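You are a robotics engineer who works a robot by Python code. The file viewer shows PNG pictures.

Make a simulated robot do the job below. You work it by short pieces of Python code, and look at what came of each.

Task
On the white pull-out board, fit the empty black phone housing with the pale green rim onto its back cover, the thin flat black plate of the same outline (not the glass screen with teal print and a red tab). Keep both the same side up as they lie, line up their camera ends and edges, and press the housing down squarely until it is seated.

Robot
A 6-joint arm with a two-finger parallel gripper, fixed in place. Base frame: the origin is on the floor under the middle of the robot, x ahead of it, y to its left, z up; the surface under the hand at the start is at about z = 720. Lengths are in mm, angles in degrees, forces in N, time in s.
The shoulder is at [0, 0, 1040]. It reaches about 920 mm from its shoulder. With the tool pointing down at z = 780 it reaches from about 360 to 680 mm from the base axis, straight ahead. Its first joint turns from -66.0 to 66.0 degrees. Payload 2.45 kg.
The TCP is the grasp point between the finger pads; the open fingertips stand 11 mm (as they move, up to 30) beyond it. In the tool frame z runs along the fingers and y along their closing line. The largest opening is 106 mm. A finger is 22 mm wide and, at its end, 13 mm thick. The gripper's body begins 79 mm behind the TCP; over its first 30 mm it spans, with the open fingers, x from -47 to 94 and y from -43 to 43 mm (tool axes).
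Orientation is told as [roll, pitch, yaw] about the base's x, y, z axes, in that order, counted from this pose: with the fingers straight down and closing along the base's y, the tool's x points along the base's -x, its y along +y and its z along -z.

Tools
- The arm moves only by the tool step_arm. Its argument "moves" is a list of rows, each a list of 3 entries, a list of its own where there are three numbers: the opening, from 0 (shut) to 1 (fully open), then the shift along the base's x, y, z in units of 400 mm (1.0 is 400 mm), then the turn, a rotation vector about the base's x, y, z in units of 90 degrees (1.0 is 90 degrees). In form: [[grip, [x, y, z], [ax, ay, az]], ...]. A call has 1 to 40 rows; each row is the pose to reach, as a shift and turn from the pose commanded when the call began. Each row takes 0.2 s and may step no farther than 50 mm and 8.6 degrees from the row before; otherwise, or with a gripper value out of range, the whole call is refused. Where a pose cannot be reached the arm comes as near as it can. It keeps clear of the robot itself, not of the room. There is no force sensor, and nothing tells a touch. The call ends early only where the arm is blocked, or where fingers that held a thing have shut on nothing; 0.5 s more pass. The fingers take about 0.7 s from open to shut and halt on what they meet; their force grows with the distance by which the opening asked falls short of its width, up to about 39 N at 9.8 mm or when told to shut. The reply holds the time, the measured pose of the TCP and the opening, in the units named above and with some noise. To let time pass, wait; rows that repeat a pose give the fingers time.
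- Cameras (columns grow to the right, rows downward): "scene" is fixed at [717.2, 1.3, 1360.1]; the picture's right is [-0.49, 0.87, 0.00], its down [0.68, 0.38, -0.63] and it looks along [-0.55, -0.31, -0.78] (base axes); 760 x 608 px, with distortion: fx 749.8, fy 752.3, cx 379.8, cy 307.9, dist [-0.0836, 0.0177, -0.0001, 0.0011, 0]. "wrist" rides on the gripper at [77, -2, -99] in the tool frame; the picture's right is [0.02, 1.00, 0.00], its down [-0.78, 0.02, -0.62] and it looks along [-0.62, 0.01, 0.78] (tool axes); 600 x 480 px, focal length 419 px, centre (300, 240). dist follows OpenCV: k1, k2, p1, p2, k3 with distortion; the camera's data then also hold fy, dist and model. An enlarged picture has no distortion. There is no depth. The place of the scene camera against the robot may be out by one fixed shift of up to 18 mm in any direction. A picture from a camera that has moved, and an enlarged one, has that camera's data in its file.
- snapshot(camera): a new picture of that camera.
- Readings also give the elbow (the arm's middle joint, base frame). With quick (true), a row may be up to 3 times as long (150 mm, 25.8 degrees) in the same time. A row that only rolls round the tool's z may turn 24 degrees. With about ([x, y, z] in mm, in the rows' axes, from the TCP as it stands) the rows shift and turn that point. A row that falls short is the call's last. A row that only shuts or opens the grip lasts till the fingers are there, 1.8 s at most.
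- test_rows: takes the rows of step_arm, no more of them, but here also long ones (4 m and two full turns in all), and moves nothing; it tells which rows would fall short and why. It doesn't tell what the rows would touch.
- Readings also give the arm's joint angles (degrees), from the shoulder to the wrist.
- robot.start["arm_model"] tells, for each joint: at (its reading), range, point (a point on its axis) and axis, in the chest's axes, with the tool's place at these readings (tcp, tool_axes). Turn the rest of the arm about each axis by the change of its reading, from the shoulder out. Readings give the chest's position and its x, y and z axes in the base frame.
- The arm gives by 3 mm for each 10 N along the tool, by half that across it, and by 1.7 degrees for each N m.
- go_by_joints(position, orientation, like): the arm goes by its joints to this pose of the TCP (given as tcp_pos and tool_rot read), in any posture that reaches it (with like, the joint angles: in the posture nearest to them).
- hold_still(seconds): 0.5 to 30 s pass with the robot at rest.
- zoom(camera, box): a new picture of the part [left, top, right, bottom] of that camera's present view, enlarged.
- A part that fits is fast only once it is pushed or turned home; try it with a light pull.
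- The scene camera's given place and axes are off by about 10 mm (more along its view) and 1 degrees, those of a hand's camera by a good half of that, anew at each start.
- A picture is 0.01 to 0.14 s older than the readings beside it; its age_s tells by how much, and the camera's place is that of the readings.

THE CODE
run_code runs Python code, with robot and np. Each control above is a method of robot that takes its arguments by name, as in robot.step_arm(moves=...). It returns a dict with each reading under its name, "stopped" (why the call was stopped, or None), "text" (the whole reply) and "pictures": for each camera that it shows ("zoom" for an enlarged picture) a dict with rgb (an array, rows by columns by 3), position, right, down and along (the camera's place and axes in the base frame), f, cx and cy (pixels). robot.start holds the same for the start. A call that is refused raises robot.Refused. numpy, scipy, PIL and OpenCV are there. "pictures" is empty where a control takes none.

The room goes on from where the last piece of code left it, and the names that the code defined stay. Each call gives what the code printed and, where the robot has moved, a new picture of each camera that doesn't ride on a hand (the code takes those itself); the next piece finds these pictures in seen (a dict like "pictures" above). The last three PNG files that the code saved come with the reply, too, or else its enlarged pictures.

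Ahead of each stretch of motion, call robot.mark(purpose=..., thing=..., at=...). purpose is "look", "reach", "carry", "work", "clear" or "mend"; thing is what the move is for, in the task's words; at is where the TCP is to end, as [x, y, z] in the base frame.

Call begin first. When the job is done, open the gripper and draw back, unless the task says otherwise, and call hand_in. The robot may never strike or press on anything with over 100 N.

Request:
begin()

```text
The code runs in /workdir/runs/start0.
time: 0.0
tcp_pos: [195.9, -246.2, 946.0]
tool_rot: [0.0, 0.0, 0.0]
opening: 106.0
joint angles: [51.5, -1.8, 0.0, 128.8, 0.0, 90.0, -51.5]
elbow: [-7.1, 6.2, 1350.7]
chest position: [0.0, -0.4, 1040.5]
chest axes: [[1.0, 0.0002, 0.0], [-0.0002, 1.0, 0.0], [0.0, 0.0, 1.0]]
at 0 s; pictures: scene
```

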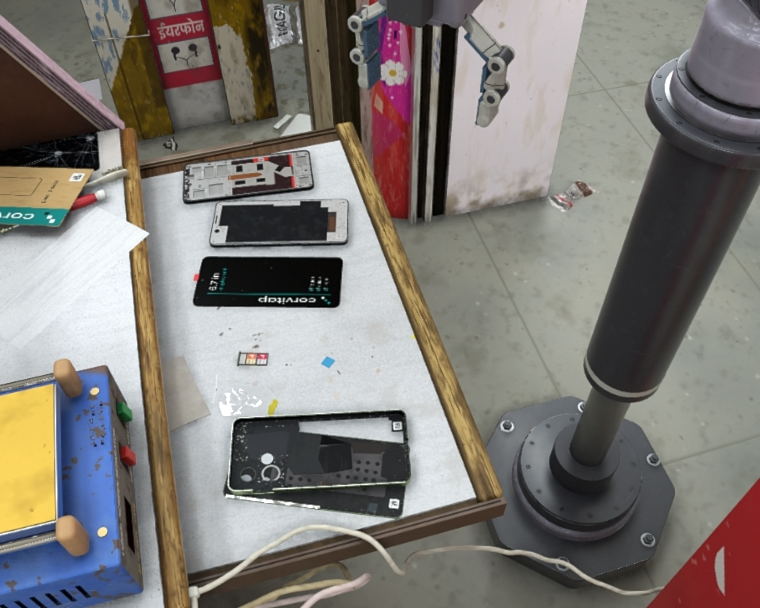

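```python
print(robot.start.keys())
for k,v in robot.start.items():
    if k!='pictures': print(k, v)
for k,p in robot.start['pictures'].items():
    print(k,{a:b for a,b in p.items() if a!='rgb'})
z=robot.zoom(camera='scene',box=[205,390,430,540])
print(z['text'])
zp=z['pictures']['zoom']; print({a:b for a,b in zp.items() if a!='rgb'}, zp['rgb'].shape)
w=robot.snapshot(camera='wrist')
from PIL import Image
Image.fromarray(zp['rgb']).save('z.png')
Image.fromarray(w['pictures']['wrist']['rgb']).save('w.png')
print({a:b for a,b in w['pictures']['wrist'].items() if a!='rgb'})
```

```text
dict_keys(['stopped', 'text', 'time', 'tcp_pos', 'tool_rot', 'opening', 'joint angles', 'elbow', 'chest position', 'chest axes', 'pictures', 'arm_model'])
stopped None
text time: 0.0
tcp_pos: [195.9, -246.2, 946.0]
tool_rot: [0.0, 0.0, 0.0]
opening: 106.0
joint angles: [51.5, -1.8, 0.0, 128.8, 0.0, 90.0, -51.5]
elbow: [-7.1, 6.2, 1350.7]
chest position: [0.0, -0.4, 1040.5]
chest axes: [[1.0, 0.0002, 0.0], [-0.0002, 1.0, 0.0], [0.0, 0.0, 1.0]]
time 0.0
tcp_pos [195.9, -246.2, 946.0]
tool_rot [0.0, 0.0, 0.0]
opening 106.0
joint angles [51.5, -1.8, 0.0, 128.8, 0.0, 90.0, -51.5]
elbow [-7.1, 6.2, 1350.7]
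chest position [0.0, -0.4, 1040.5]
chest axes [[1.0, 0.0002, 0.0], [-0.0002, 1.0, 0.0], [0.0, 0.0, 1.0]]
arm_model {'at': [51.54, -1.76, 0.0, 128.8, -0.01, 90.0, -51.55], 'range': [[-64.0, 64.0], [-52.0, 84.0], [0.0, 0.0], [28.0, 167.0], [-164.0, 164.0], [-115.0, 115.0], [-172.0, 172.0]], 'point': [[0.0, 0.0, -115.0], [0.0, 0.0, 0.0], [-1.8, 2.3, 93.6], [-6.0, 7.5, 311.9], [133.6, -168.2, 131.4], [195.8, -246.5, 131.4], [195.8, -246.5, 67.4]], 'axis': [[0.0, 0.0, -1.0], [0.0, 0.0, 0.0], [0.0, 0.0, 0.0], [0.0, 0.0, 0.0], [0.622, -0.7831, 0.0], [0.783, 0.622, -0.0001], [0.0, -0.0001, -1.0]], 'slides': [False, False, False, False, False, False, False], 'tcp': [195.8, -246.6, -94.6], 'tool_axes': [[-1.0, -0.0001, 0.0], [-0.0002, 1.0, -0.0001], [0.0, -0.0001, -1.0]]}
scene {'position': array([7.1720e+02, 1.3000e+00, 1.3601e+03]), 'right': array([-0.4916,  0.8708,  0.    ]), 'down': array([ 0.678 ,  0.3828, -0.6275]), 'along': array([-0.5464, -0.3085, -0.7786]), 'f': 749.8, 'cx': 379.8, 'cy': 307.9, 'fy': 752.3, 'dist': array([-0.0836,  0.0177, -0.0001,  0.0011,  0.    ]), 'model': 'radial', 'age_s': 0.046}
wrist {'position': array([ 118.4, -248.2, 1044.1]), 'right': array([-2.190e-02,  9.998e-01, -7.000e-04]), 'down': array([0.7827, 0.0176, 0.6221]), 'along': array([ 0.622 ,  0.013 , -0.7829]), 'f': 419.0, 'cx': 300.0, 'cy': 240.0, 'age_s': 0.048}
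3.34 times; it has an f, cx and cy of its own
{'position': array([7.1720e+02, 1.3000e+00, 1.3601e+03]), 'right': array([-0.4916,  0.8708,  0.    ]), 'down': array([ 0.678 ,  0.3828, -0.6275]), 'along': array([-0.5464, -0.3085, -0.7786]), 'f': 2502.5, 'cx': 591.4, 'cy': -224.5, 'age_s': 0.046} (607, 760, 3)
{'position': array([ 118.4, -248.2, 1044.1]), 'right': array([-2.190e-02,  9.998e-01, -7.000e-04]), 'down': array([0.7827, 0.0176, 0.6221]), 'along': array([ 0.622 ,  0.013 , -0.7829]), 'f': 419.0, 'cx': 300.0, 'cy': 240.0, 'age_s': 0.048}
at 0 s; pictures: z.png, w.png
```

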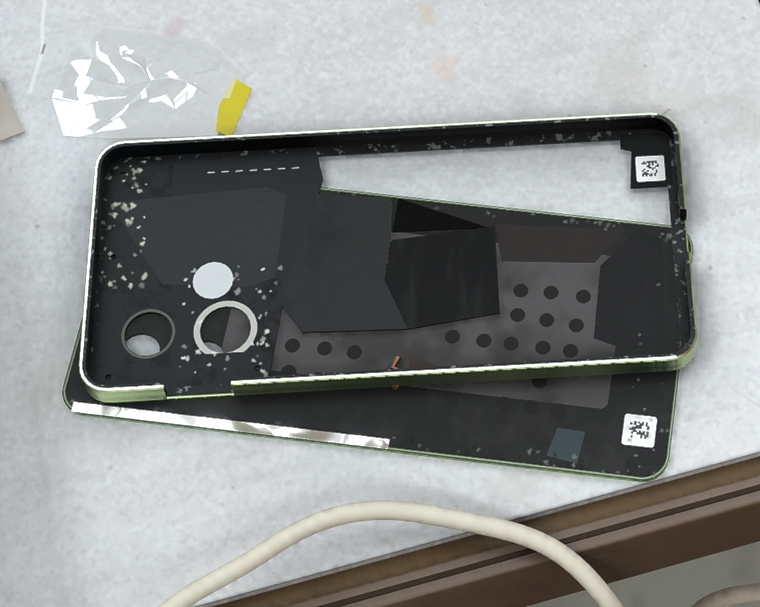

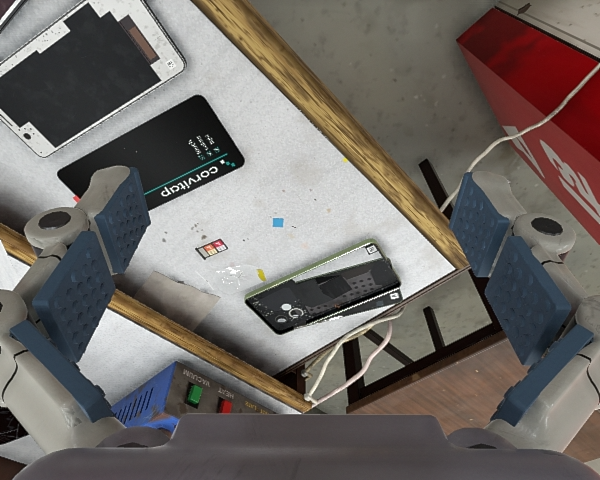

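```python
import pickle
S0=robot.start['pictures']['scene']; Zs0=zp; W0=w['pictures']['wrist']
Zw0=robot.zoom(camera='wrist',box=[235,220,415,350])['pictures']['zoom']
Zs1=robot.zoom(camera='scene',box=[212,410,322,510])['pictures']['zoom']
Zs2=robot.zoom(camera='scene',box=[310,400,430,525])['pictures']['zoom']
def sv(p,n,s=1):
    im=Image.fromarray(p['rgb'] if isinstance(p,dict) else p)
    if s!=1: im=im.resize((int(im.width*s),int(im.height*s)),Image.LANCZOS)
    im.save(n)
sv(Zw0,'a.png',2);sv(Zs1,'b.png',1.5);sv(Zs2,'c.png',1.5)
for p in (Zw0,Zs1,Zs2): print({a:b for a,b in p.items() if a!='rgb'},p['rgb'].shape)
```

```text
{'position': array([ 118.4, -248.2, 1044.1]), 'right': array([-2.190e-02,  9.998e-01, -7.000e-04]), 'down': array([0.7827, 0.0176, 0.6221]), 'along': array([ 0.622 ,  0.013 , -0.7829]), 'f': 1396.7, 'cx': 216.7, 'cy': 90.0, 'age_s': 0.048} (480, 600, 3)
{'position': array([7.1720e+02, 1.3000e+00, 1.3601e+03]), 'right': array([-0.4916,  0.8708,  0.    ]), 'down': array([ 0.678 ,  0.3828, -0.6275]), 'along': array([-0.5464, -0.3085, -0.7786]), 'f': 4478.1, 'cx': 1059.9, 'cy': -609.3, 'age_s': 0.046} (607, 760, 3)
{'position': array([7.1720e+02, 1.3000e+00, 1.3601e+03]), 'right': array([-0.4916,  0.8708,  0.    ]), 'down': array([ 0.678 ,  0.3828, -0.6275]), 'along': array([-0.5464, -0.3085, -0.7786]), 'f': 3604.6, 'cx': 427.8, 'cy': -442.1, 'age_s': 0.046} (607, 760, 3)
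at 0 s; pictures: a.png, b.png, c.png
```

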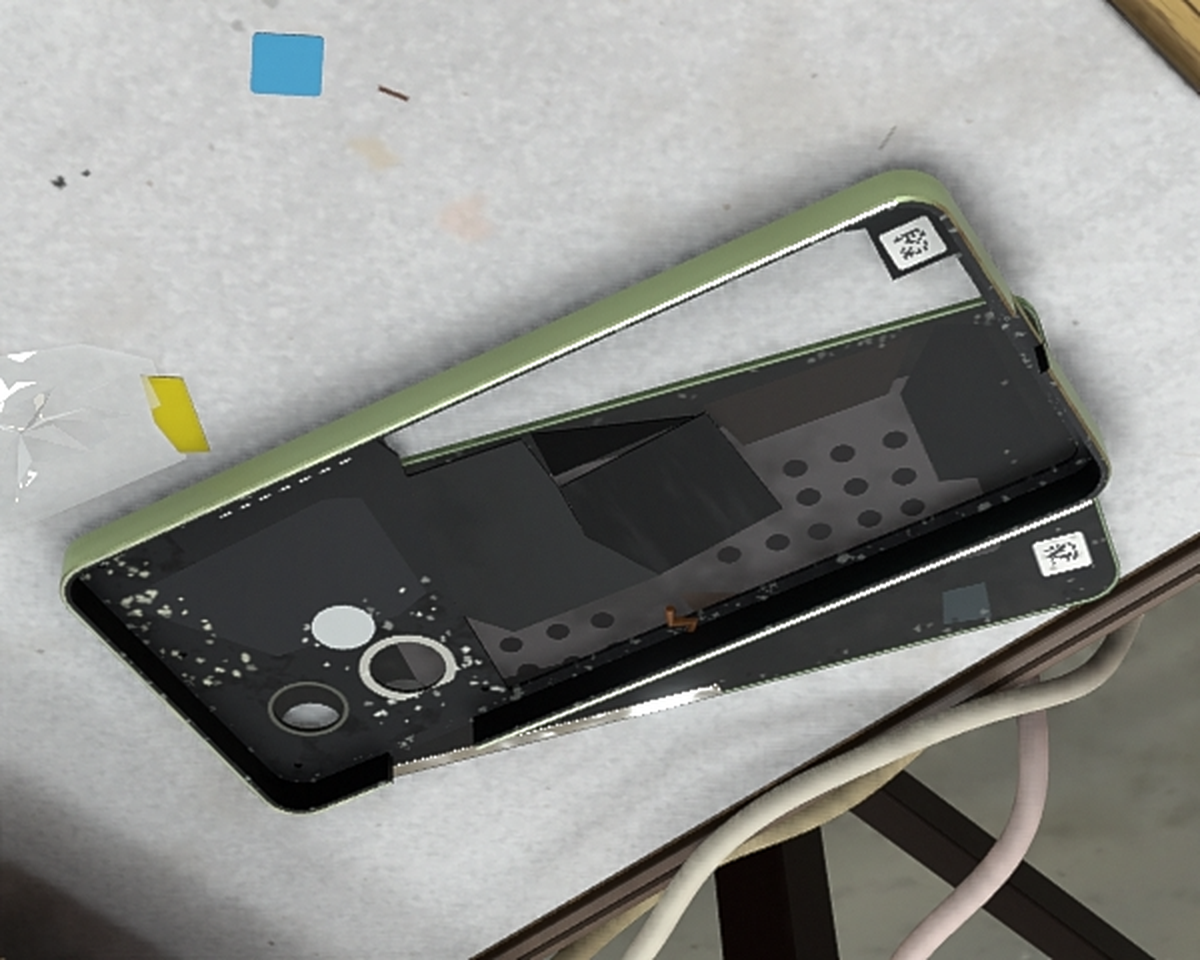

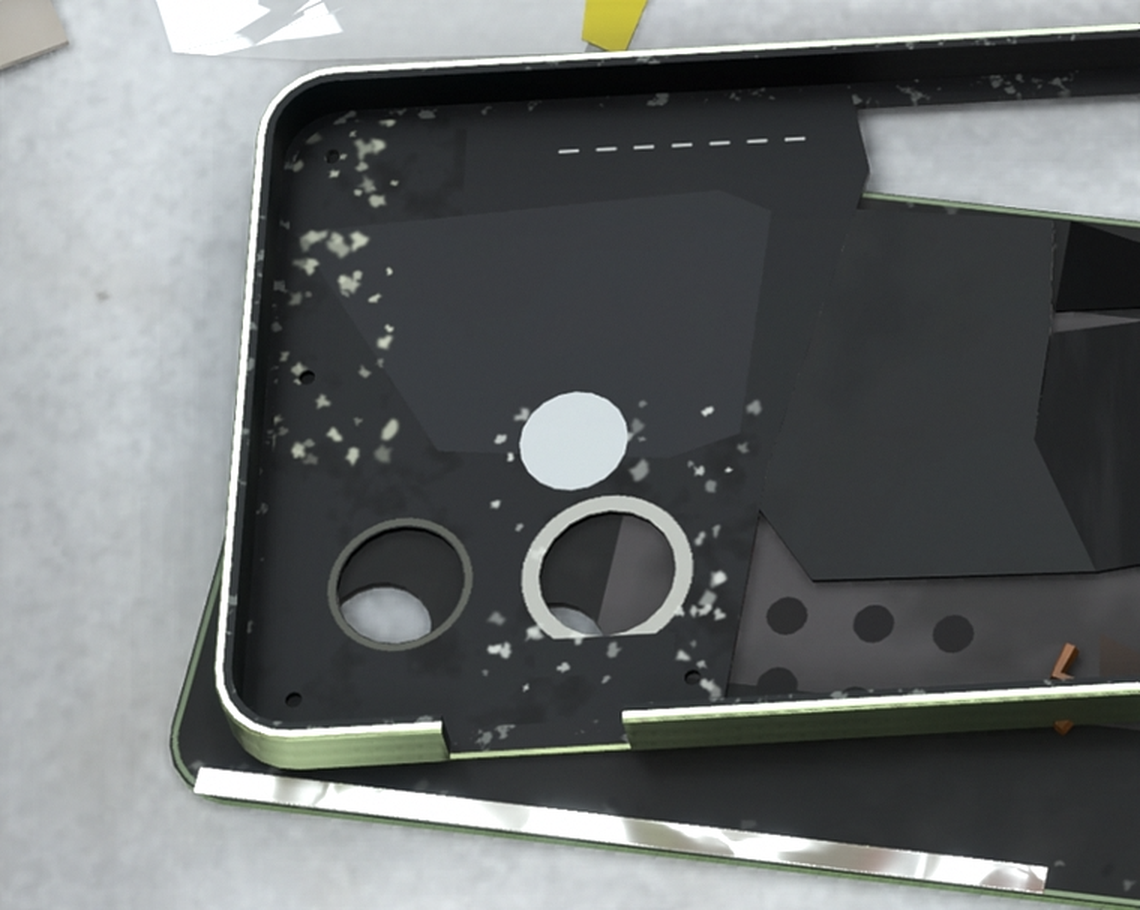

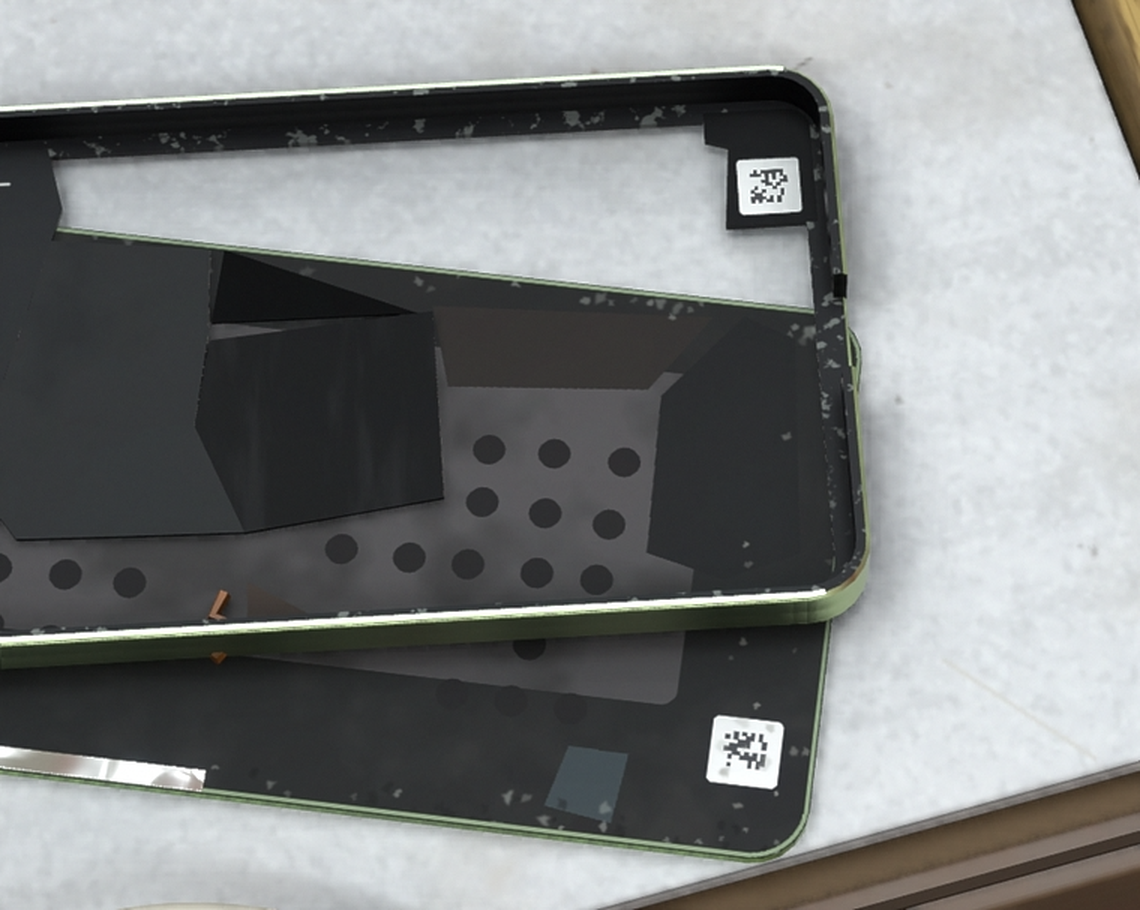

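```python
import cv2
def ray(p,u,v):
    if 'dist' in p:
        K=np.array([[p['f'],0,p['cx']],[0,p['fy'],p['cy']],[0,0,1]])
        x,y=cv2.undistortPoints(np.array([[[u,v]]],float),K,np.array(p['dist']))[0,0]
    else:
        x=(u-p['cx'])/p['f']; y=(v-p['cy'])/p.get('fy',p['f'])
    d=np.array(p['along'])+x*np.array(p['right'])+y*np.array(p['down'])
    return np.array(p['position'],float), d/np.linalg.norm(d)
def onz(p,u,v,z):
    o,d=ray(p,u,v); return o+d*(z-o[2])/d[2]
def tri(*obs):
    A=np.zeros((3,3));b=np.zeros(3);R=[]
    for p,u,v in obs:
        o,d=ray(p,u,v);M=np.eye(3)-np.outer(d,d);A+=M;b+=M@o;R.append((o,M))
    X=np.linalg.solve(A,b)
    return X,[round(float(np.linalg.norm(M@(X-o))),2) for o,M in R]
def proj(p,X):
    X=np.atleast_2d(X)-np.array(p['position'])
    M=np.array([p['right'],p['down'],p['along']]).T
    c=np.linalg.solve(M,X.T).T
    x=c[:,0]/c[:,2];y=c[:,1]/c[:,2]
    if 'dist' in p:
        k1,k2,p1,p2,k3=p['dist'];r2=x*x+y*y;s=1+k1*r2+k2*r2**2+k3*r2**3
        x,y=x*s+2*p1*x*y+p2*(r2+2*x*x),y*s+p1*(r2+2*y*y)+2*p2*x*y
    return np.stack([p['cx']+p['f']*x,p['cy']+p.get('fy',p['f'])*y],1)
np.set_printoptions(precision=2,suppress=True)
pts={'qrH':((Zs0,650,168),(Zw0,913/2,243/2)),'qrC':((Zs0,639,431),(Zw0,1062/2,554/2)),'disk':((Zs0,213,280),(Zw0,343/2,627/2)),
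'blue':((S0,328,362),(Zw0,287/2,64/2)),'sim':((S0,253,359),(W0,212,249)),'dot':((Zs0,583,297),(Zw0,895/2,439/2)),'red':((S0,196,277),(W0,76,199)),'dot2':((Zs0,293,345),(Zw0,511/2,644/2))}
for k,o in pts.items(): print(k,*tri(*o),onz(*o[0],720),onz(*o[1],720))
def ortho(p,z,x0,x1,y0,y1,s):
    # picture: up=+x, left=+y
    xs=x1-(np.arange(int((x1-x0)*s))+.5)/s; ys=y1-(np.arange(int((y1-y0)*s))+.5)/s
    Y,X=np.meshgrid(ys,xs);P=np.stack([X.ravel(),Y.ravel(),np.full(X.size,z)],1)
    uv=proj(p,P).reshape(X.shape+(2,)).astype(np.float32)
    return cv2.remap(p['rgb'],uv[...,0],uv[...,1],cv2.INTER_CUBIC)
sv(ortho(S0,720,100,750,-650,50,1.5),'a.png')
sv(ortho(W0,720,100,750,-650,50,1.5),'b.png')
```

```text
qrH [ 387.24 -167.74  717.95] [2.15, 2.15] [ 387.62 -165.16  720.  ] [ 386.4  -170.21  720.  ]
qrC [ 458.64 -132.41  713.34] [2.39, 2.39] [ 460.5  -128.81  720.  ] [ 452.74 -136.88  720.  ]
disk [ 478.3  -256.65  715.56] [0.53, 0.53] [ 480.01 -255.42  720.  ] [ 473.15 -256.04  720.  ]
blue [ 356.16 -264.37  718.57] [0.02, 0.02] [ 356.97 -263.8   720.  ] [ 355.11 -264.28  720.  ]
sim [ 391.59 -333.03  718.37] [1.59, 1.59] [ 392.4  -333.94  720.  ] [ 389.43 -331.02  720.  ]
dot [ 431.4  -164.86  714.71] [1.83, 1.83] [ 433.21 -161.76  720.  ] [ 427.14 -167.84  720.  ]
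red [ 333.26 -452.48  720.94] [3.24, 3.24] [ 331.81 -457.12  720.  ] [ 332.49 -449.26  720.  ]
dot2 [ 483.36 -226.87  713.97] [0.11, 0.11] [ 485.53 -224.63  720.  ] [ 476.75 -227.36  720.  ]
at 0 s; pictures: a.png, b.png
```

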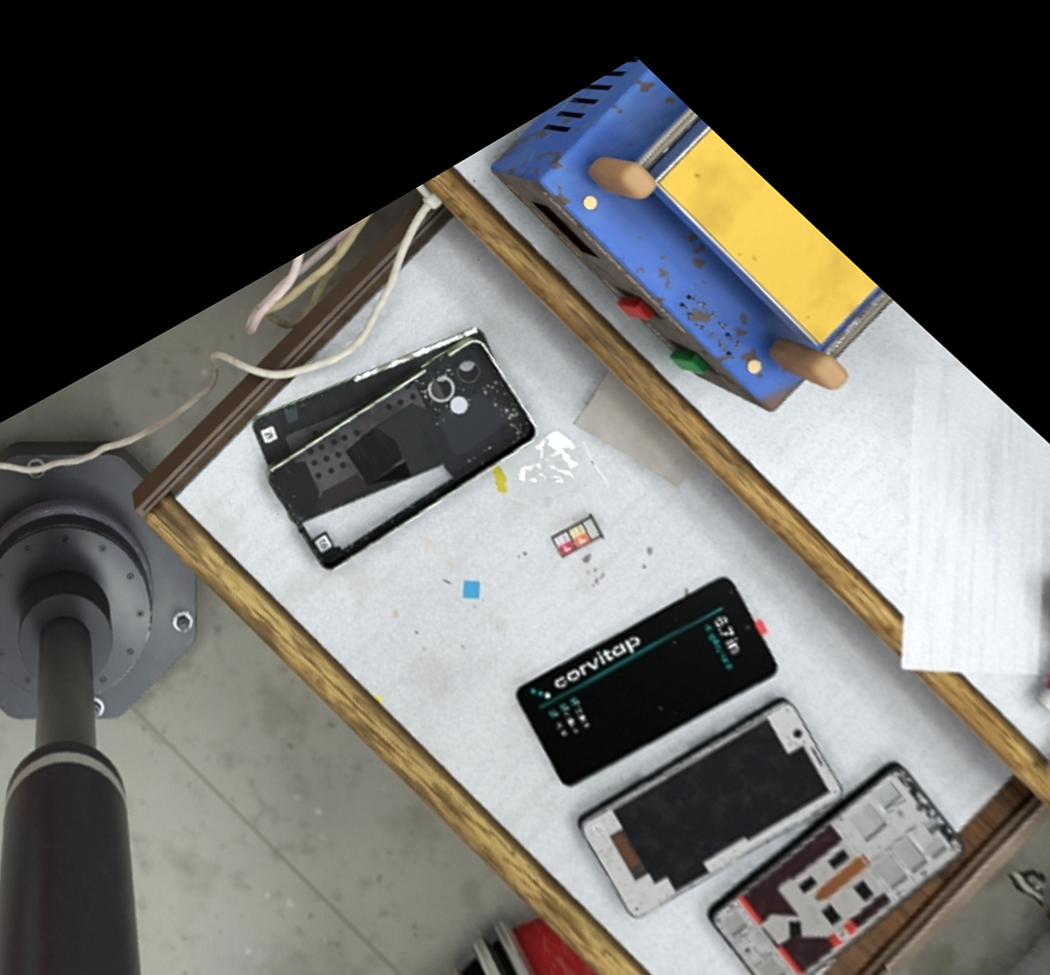

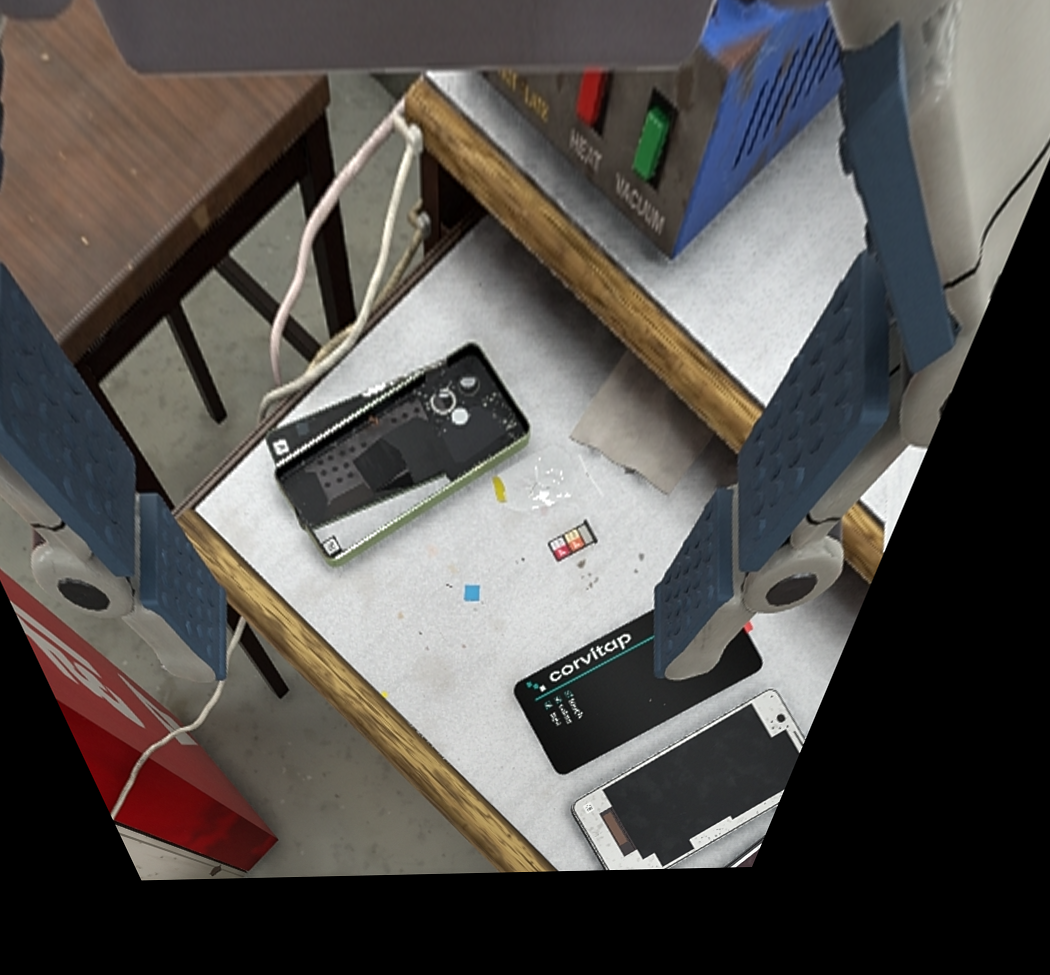

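```python
for k,o in {'green':((S0,124,411),(W0,194,396)),'red':((S0,127,455),(W0,226,409)),'knot':((S0,195,592),(W0,312,402))}.items(): print(k,*tri(*o))
Zg0=robot.zoom(camera='scene',box=[335,0,525,140])['pictures']['zoom']
ZfL0=robot.zoom(camera='wrist',box=[0,140,200,300])['pictures']['zoom']
ZfR0=robot.zoom(camera='wrist',box=[400,140,600,300])['pictures']['zoom']
sv(Zg0,'a.png',1.5);sv(ZfL0,'b.png',2);sv(ZfR0,'c.png',2)
T=np.array(robot.start['tcp_pos'])
print(proj(Zg0,[T+[0,53,-11],T+[0,-53,-11],T+[11,-53,-11],T+[-11,-53,-11]])*1.5)
print(proj(ZfL0,[T+[11,-53,-11],T+[-11,-53,-11]])*2,proj(ZfR0,[T+[11,53,-11],T+[-11,53,-11]])*2)
```

```text
green [ 533.69 -356.49  797.  ] [3.41, 3.41]
red [ 564.43 -325.97  794.5 ] [4.29, 4.29]
knot [ 619.81 -223.76  750.64] [1.97, 1.97]
[[838.61 816.44]
 [235.67 611.67]
 [201.31 647.88]
 [269.46 576.06]]
[[849.82 608.95]
 [756.31 266.65]] [[346.14 642.05]
 [457.17 307.01]]
at 0 s; pictures: a.png, b.png, c.png
```

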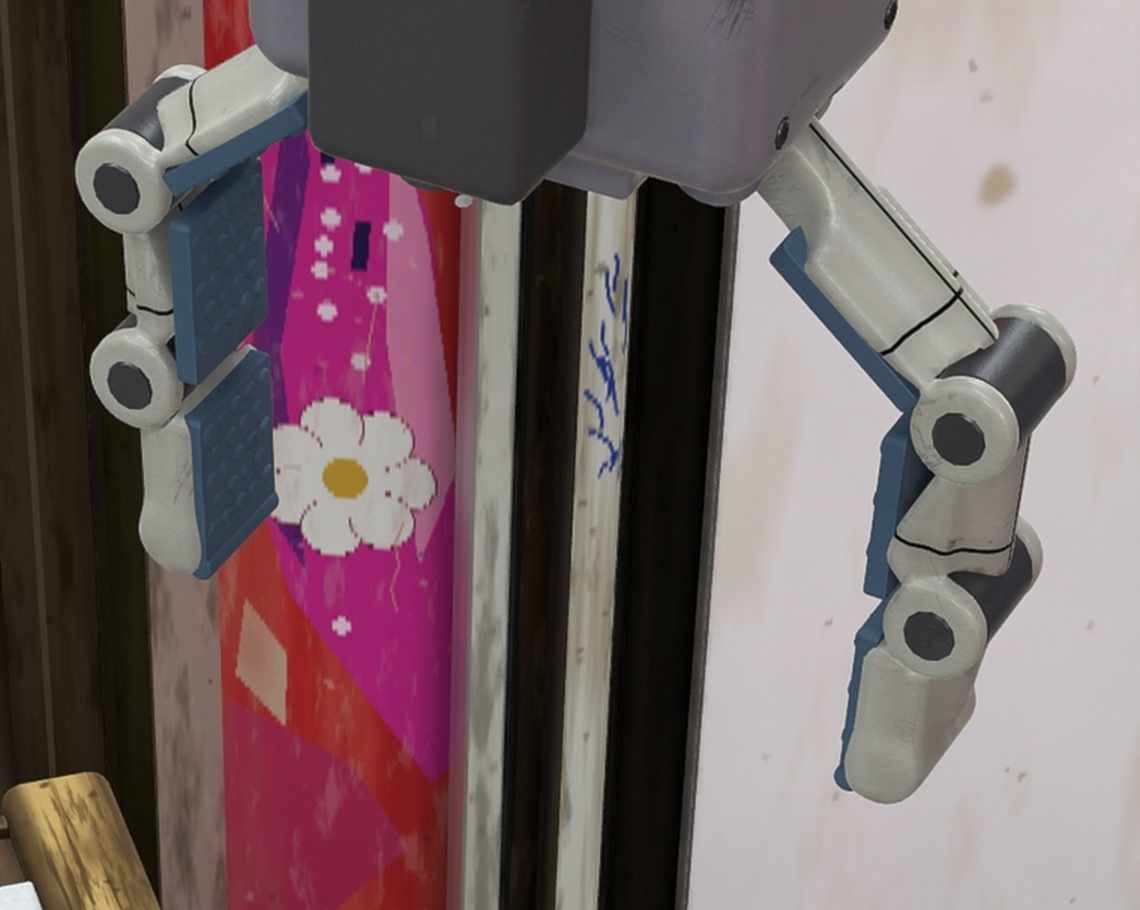

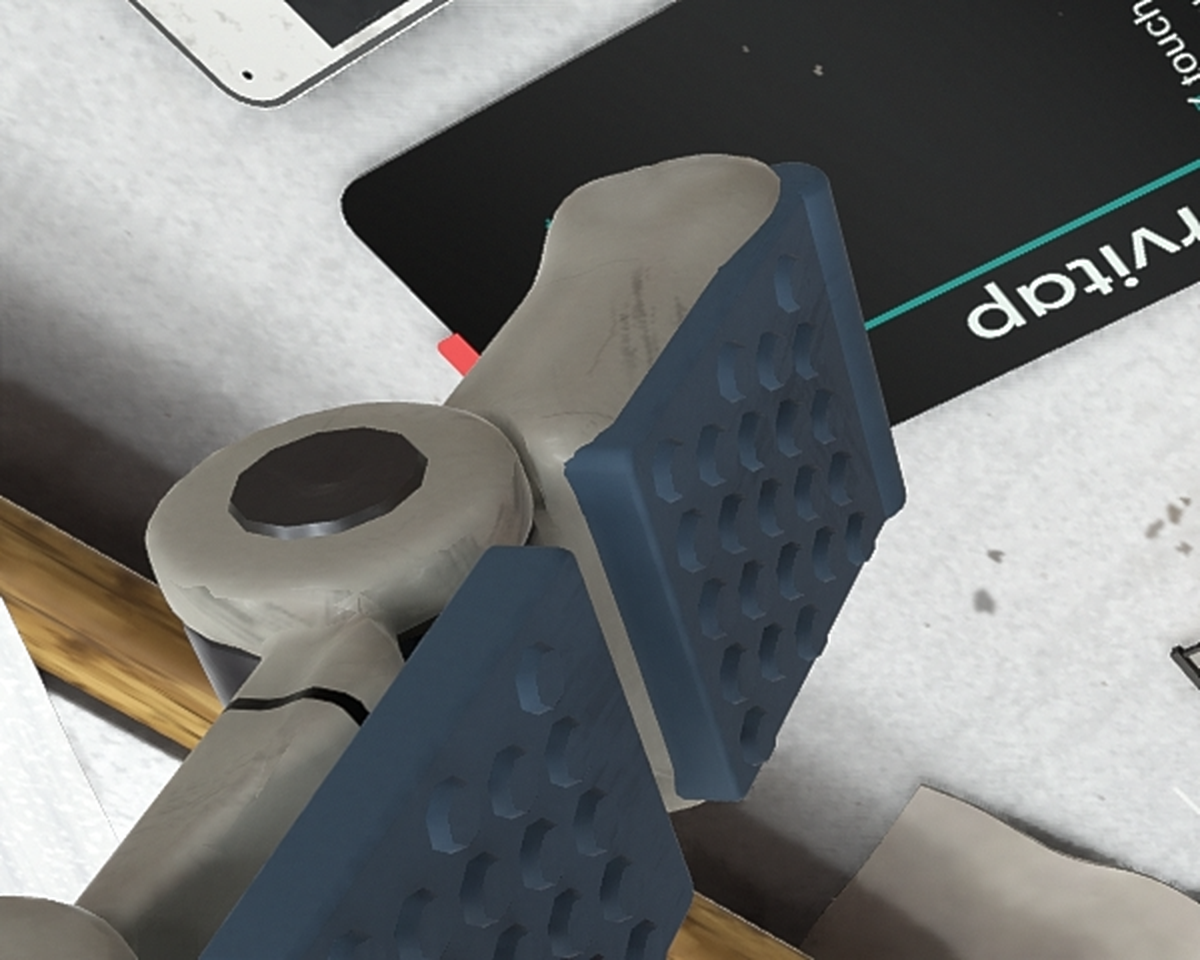

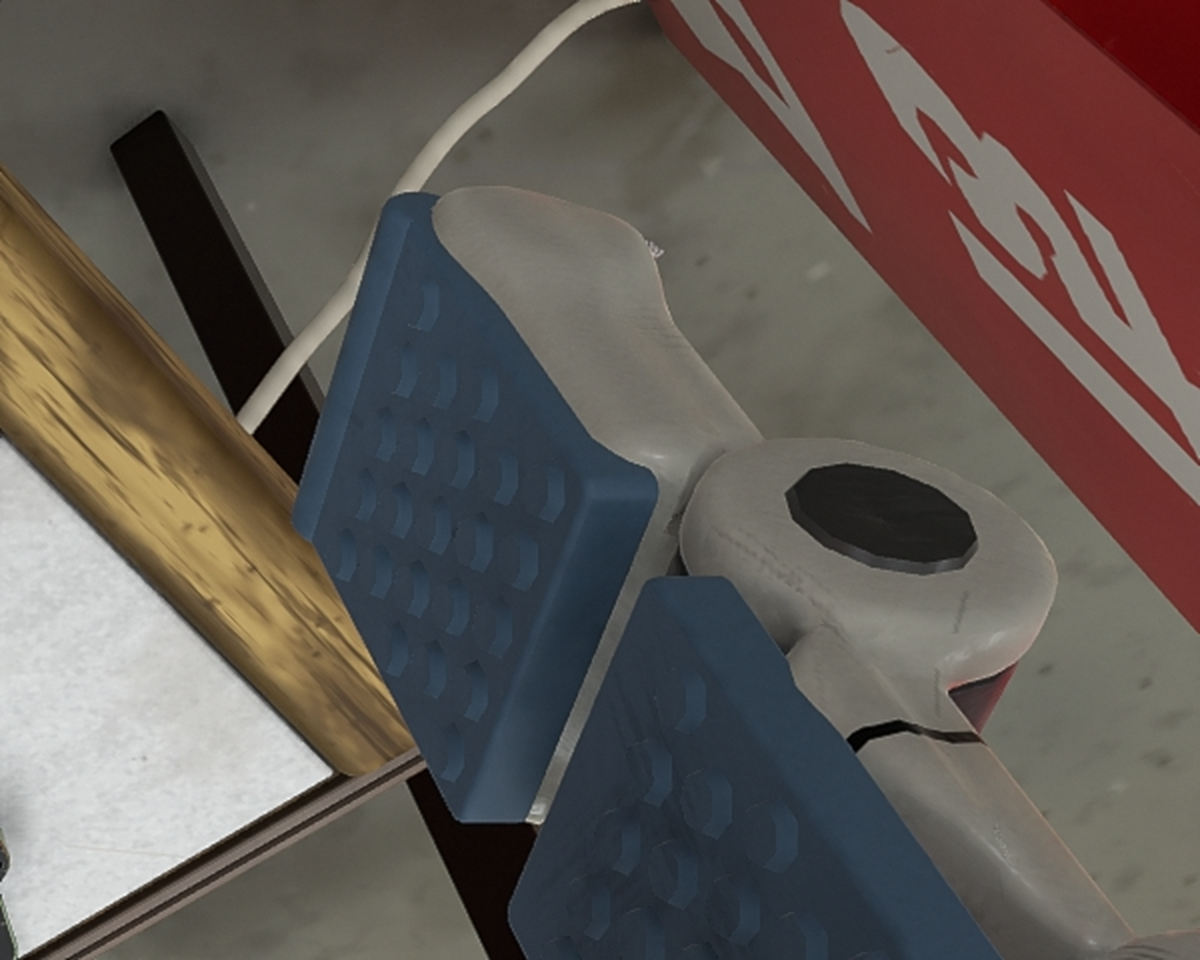

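```python
def line(p,a,b,z):
    A=onz(p,*a,z)[:2];B=onz(p,*b,z)[:2];return A,B
def ang(A,B): return np.degrees(np.arctan2(*(B-A)[::-1]))
def inter(l1,l2):
    (A,B),(C,D)=l1,l2; t=np.linalg.solve(np.array([B-A,C-D]).T,C-A); return A+t[0]*(B-A)
zt=726
L1=line(Zs0,(650,115),(130,142),zt);L2=line(Zs0,(670,359),(240,383),zt);L3=line(Zs0,(98,170),(81,365),zt);L4=line(Zs0,(681,140),(694,330),zt)
print(ang(*L1),ang(*L2),ang(*L3),ang(*L4))
C=np.array([inter(L1,L3),inter(L2,L3),inter(L2,L4),inter(L1,L4)]);print(C,C.mean(0),np.linalg.norm(C-np.roll(C,1,0),axis=1))
zt=718
M1=line(Zs0,(668,227),(325,188),zt);M2=line(Zs0,(640,477),(85,415),zt);M3=line(Zs0,(80,322),(64,388),zt);M4=line(Zs0,(678,372),(668,455),zt)
print(ang(*M1),ang(*M2),ang(*M3),ang(*M4))
C2=np.array([inter(M1,M3),inter(M2,M3),inter(M2,M4),inter(M1,M4)]);print(C2,C2.mean(0),np.linalg.norm(C2-np.roll(C2,1,0),axis=1))
# reference scene tiles while the board is unobstructed
Sref=[robot.zoom(camera='scene',box=b)['pictures']['zoom'] for b in ([150,140,390,330],[150,290,450,530],[205,390,430,540])]
Wref0=[robot.zoom(camera='wrist',box=b)['pictures']['zoom'] for b in ([0,0,300,240],[140,120,460,376])]
sv(Sref[1],'a.png',1.5);sv(Wref0[1],'b.png',2)
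```

```text
-57.1165048921136 -57.104429421477825 32.15263027944576 31.57159834072936
[[ 462.21 -306.75]
 [ 527.86 -265.48]
 [ 436.53 -124.28]
 [ 370.48 -164.87]] [ 449.27 -215.35] [168.95  77.55 168.16  77.53]
-67.83683020718306 -67.2382175422334 24.09386777780735 21.842548647261086
[[ 462.12 -301.86]
 [ 532.96 -270.19]
 [ 468.45 -116.44]
 [ 398.08 -144.65]] [ 465.4  -208.28] [169.76  77.6  166.73  75.81]
at 0 s; pictures: a.png, b.png
```

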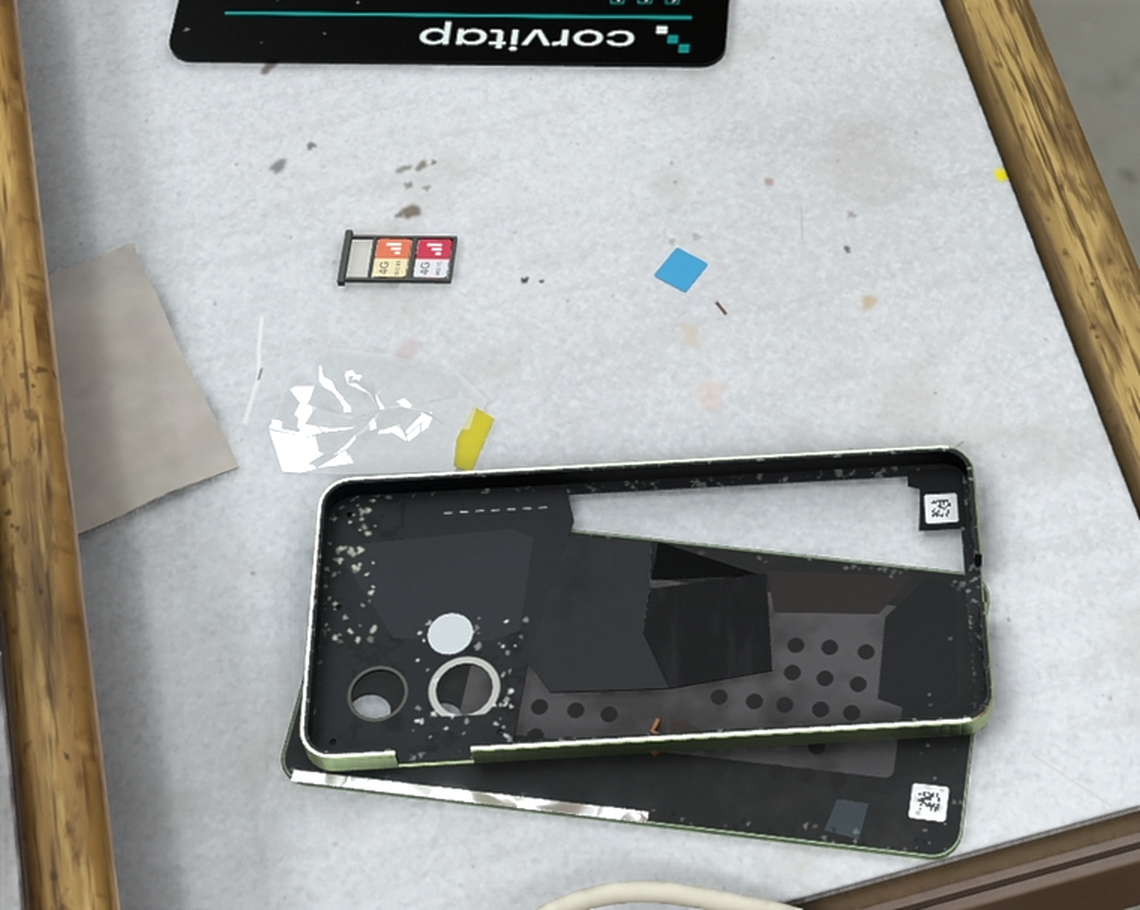

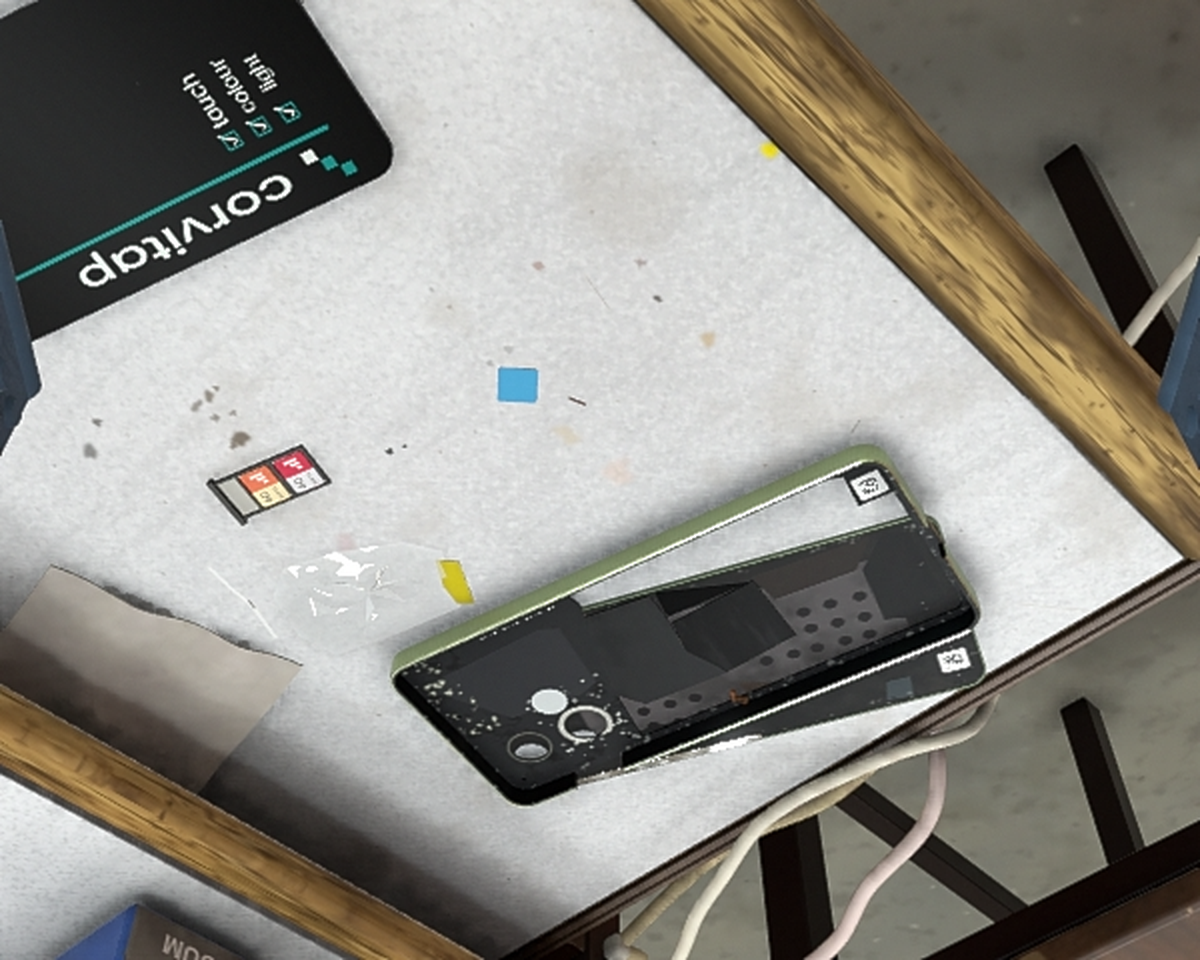

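```python
from scipy.spatial.transform import Rotation as Rot
CMD={'p':np.array([195.85,-246.5,945.95]),'R':Rot.identity(),'g':106.}
def mkrows(way):
    # way: list of (pos, Rot or yaw, opening mm, nrows)
    rows=[];p0=CMD['p'];R0=CMD['R'];p=p0;R=R0;g=CMD['g']
    for (P,Y,G,n) in way:
        P=np.array(P,float);Q=Y if isinstance(Y,Rot) else Rot.from_euler('z',Y,degrees=True)
        rv=(Q*R.inv()).as_rotvec()
        for i in range(1,n+1):
            t=i/n;pp=p+(P-p)*t;RR=Rot.from_rotvec(rv*t)*R;gg=g+(G-g)*t
            rows.append([float(np.clip(gg/106,0,1)),((pp-p0)/400).tolist(),(np.degrees((RR*R0.inv()).as_rotvec())/90).tolist()])
        p,R,g=P,Q,G
    return rows,(p,R,g)
LOG=[]
def go(way):
    rows,(p,R,g)=mkrows(way)
    r=robot.step_arm(moves=rows);CMD.update(p=p,R=R,g=g);LOG.append((dict(CMD),r))
    print('cmd',p,R.as_euler('xyz',degrees=True),g,'| got',r['tcp_pos'],r['tool_rot'],r['opening'],'t',r['time'],r['stopped'])
    return r
def zm(c,b): return robot.zoom(camera=c,box=[int(x) for x in b])['pictures']['zoom']
def snap(c): return robot.snapshot(camera=c)['pictures'][c]
def wtiles():
    return [snap('wrist')]+[zm('wrist',b) for b in ([0,0,300,240],[300,0,600,240],[0,200,300,440],[300,200,600,440],[150,100,450,340])]
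Wref0=[W0]+wtiles()[1:]
print(robot.test_rows(moves=mkrows([([350,-228,885],-35,96,6),([447,-216,810],-57,86,5),([447,-216,740],-57,86,3),([463,-209,730],-67.5,86,3)])[0])['text'])
robot.mark(purpose='reach',thing='black phone housing with the pale green rim',at=[448,-216,743])
r1=go([([350,-228,885],-35,96,6)])
Wref1=wtiles()
r2=go([([447,-216,810],-57,86,5)])
Wref2=wtiles()
print(r2['text'], r2['pictures'].keys())
sv(Wref1[0],'a.png',2);sv(Wref2[0],'b.png',2)
```

```text
every row is in reach
cmd [ 350. -228.  885.] [  0.   0. -35.] 96 | got [349.0, -227.5, 884.4] [-0.1, 0.4, -35.0] 96.1 t 1.7 None
cmd [ 447. -216.  810.] [  0.   0. -57.] 86 | got [445.1, -215.9, 809.4] [-0.2, 0.3, -57.2] 85.9 t 3.2 None
time: 3.2
tcp_pos: [445.1, -215.9, 809.4]
tool_rot: [-0.2, 0.3, -57.2]
opening: 85.9
joint angles: [25.9, 44.5, 0.0, 142.2, 0.1, 90.2, 31.3]
elbow: [197.5, -96.8, 1261.9]
joints allow a turn about the tool's z of: [140.0, -200.0]
chest position: [0.0, -0.4, 1040.5]
chest axes: [[1.0, 0.0, 0.0], [0.0, 1.0, 0.0], [0.0, 0.0, 1.0]] dict_keys([])
at 3 s; pictures: scene, a.png, b.png
```

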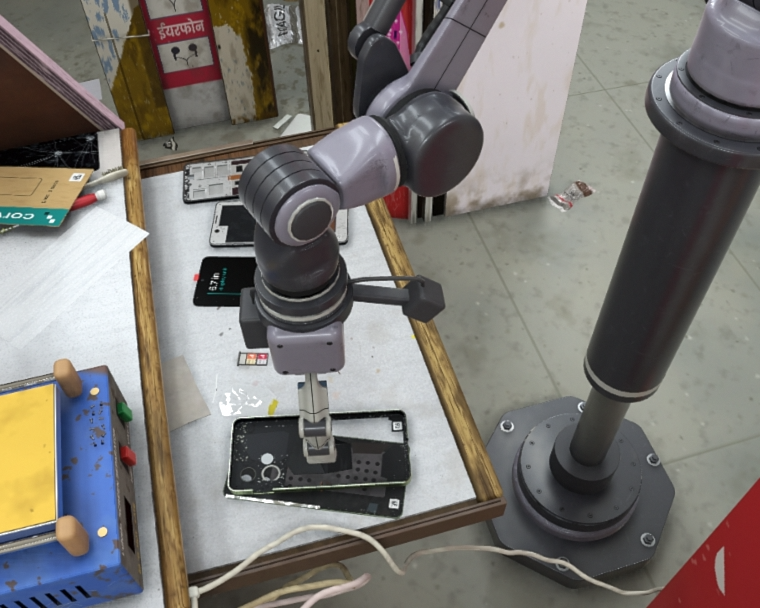

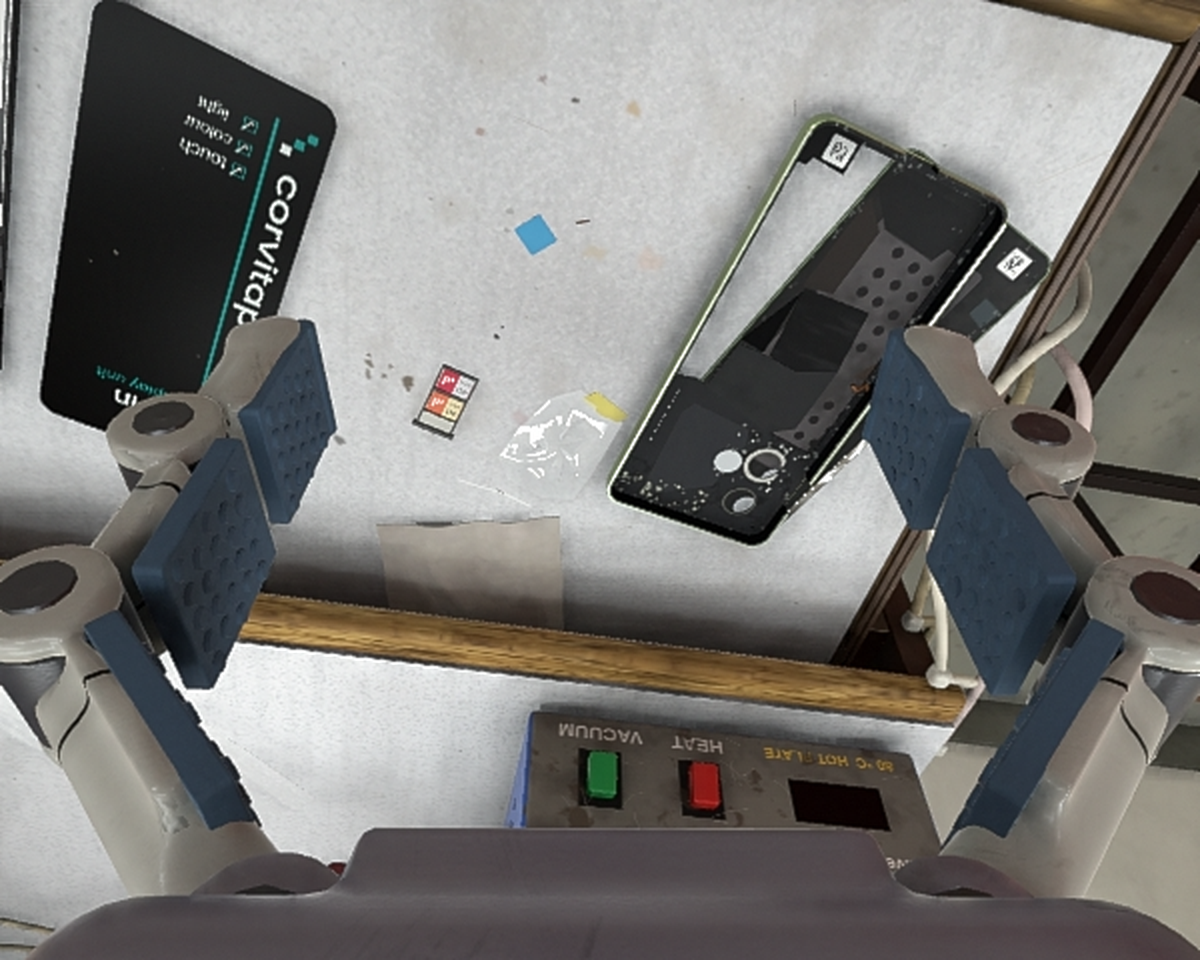

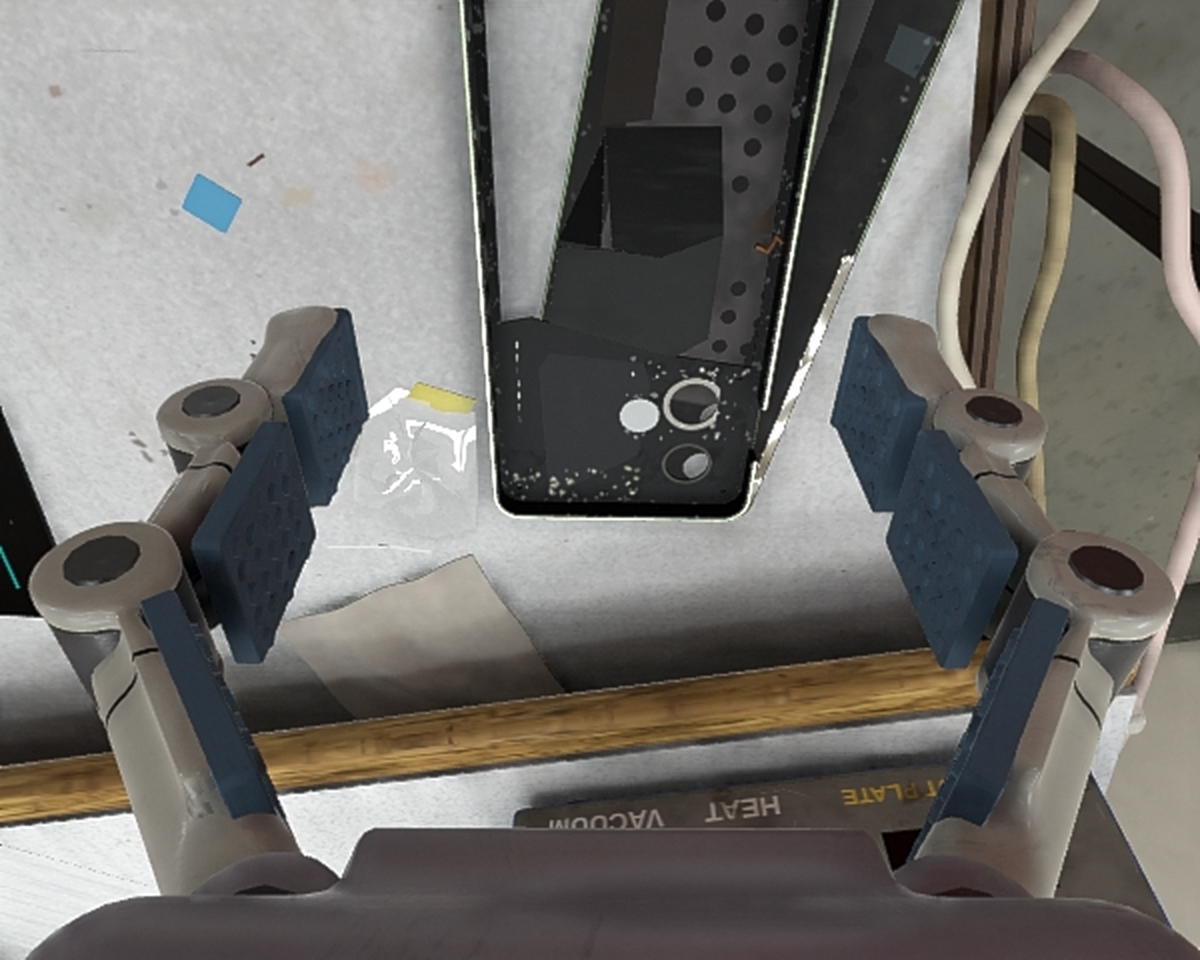

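```python
for Ws in (Wref0,Wref1,Wref2):
    for p in Ws: print(p['position'],np.array(p['right'])*100,np.array(p['along'])*100,p['f'],p['cx'],p['cy'],p['age_s'])
    print()
Wref2b=wtiles()
for p in Wref2b: print(p['position'],np.array(p['right'])*100,np.array(p['along'])*100,p['f'],p['cx'],p['cy'],p['age_s'])
Zg2=zm('scene',[260,370,385,470])
box=(270,560,-400,-100)
ims=[ortho(p,718,*box,2.5) for p in (Sref[1],Wref0[5],Wref1[0],Wref2b[0])]
sv(np.vstack([np.hstack(ims[:2]),np.hstack(ims[2:])]),'a.png');sv(Zg2,'b.png',1.5)
```

```text
[ 118.4 -248.2 1044.1] [-2.19 99.98 -0.07] [ 62.2    1.3  -78.29] 419.0 300.0 240.0 0.048
[ 118.4 -248.2 1044.1] [-2.19 99.98 -0.07] [ 62.2    1.3  -78.29] 838.0 600.0 480.0 0.048
[ 118.4 -248.2 1044.1] [-2.19 99.98 -0.07] [ 62.2    1.3  -78.29] 838.0 0.0 480.0 0.048
[ 118.4 -248.2 1044.1] [-2.19 99.98 -0.07] [ 62.2    1.3  -78.29] 838.0 600.0 80.0 0.048
[ 118.4 -248.2 1044.1] [-2.19 99.98 -0.07] [ 62.2    1.3  -78.29] 838.0 0.0 80.0 0.048
[ 118.4 -248.2 1044.1] [-2.19 99.98 -0.07] [ 62.2    1.3  -78.29] 838.0 300.0 280.0 0.048

[ 286.  -184.7  983.2] [55.59 83.12 -0.16] [ 51.14 -34.36 -78.77] 419.0 300.0 240.0 0.021
[ 286.  -184.7  983.2] [55.59 83.12 -0.16] [ 51.14 -34.36 -78.77] 838.0 600.0 480.0 0.021
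[ 286.  -184.7  983.2] [55.59 83.12 -0.16] [ 51.14 -34.36 -78.77] 838.0 0.0 480.0 0.021
[ 286.  -184.7  983.2] [55.59 83.12 -0.16] [ 51.14 -34.36 -78.77] 838.0 600.0 80.0 0.021
[ 286.  -184.7  983.2] [55.59 83.12 -0.16] [ 51.14 -34.36 -78.77] 838.0 0.0 80.0 0.021
[ 286.  -184.7  983.2] [55.59 83.12 -0.16] [ 51.14 -34.36 -78.77] 838.0 300.0 280.0 0.021

[ 401.6 -153.3  907.2] [82.84 56.02  0.  ] [ 34.61 -51.18 -78.63] 419.0 300.0 240.0 0.02
[ 401.6 -153.3  907.2] [82.84 56.02  0.  ] [ 34.61 -51.18 -78.63] 838.0 600.0 480.0 0.02
[ 401.6 -153.3  907.2] [82.84 56.02  0.  ] [ 34.61 -51.18 -78.63] 838.0 0.0 480.0 0.02
[ 401.6 -153.3  907.2] [82.84 56.02  0.  ] [ 34.61 -51.18 -78.63] 838.0 600.0 80.0 0.02
[ 401.6 -153.3  907.2] [82.84 56.02  0.  ] [ 34.61 -51.18 -78.63] 838.0 0.0 80.0 0.02
[ 401.6 -153.3  907.2] [82.84 56.02  0.  ] [ 34.61 -51.18 -78.63] 838.0 300.0 280.0 0.02

[ 401.6 -153.3  907.2] [82.84 56.02  0.  ] [ 34.61 -51.18 -78.63] 419.0 300.0 240.0 0.02
[ 401.6 -153.3  907.2] [82.84 56.02  0.  ] [ 34.61 -51.18 -78.63] 838.0 600.0 480.0 0.02
[ 401.6 -153.3  907.2] [82.84 56.02  0.  ] [ 34.61 -51.18 -78.63] 838.0 0.0 480.0 0.02
[ 401.6 -153.3  907.2] [82.84 56.02  0.  ] [ 34.61 -51.18 -78.63] 838.0 600.0 80.0 0.02
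[ 401.6 -153.3  907.2] [82.84 56.02  0.  ] [ 34.61 -51.18 -78.63] 838.0 0.0 80.0 0.02
[ 401.6 -153.3  907.2] [82.84 56.02  0.  ] [ 34.61 -51.18 -78.63] 838.0 300.0 280.0 0.02
at 3 s; pictures: a.png, b.png
```

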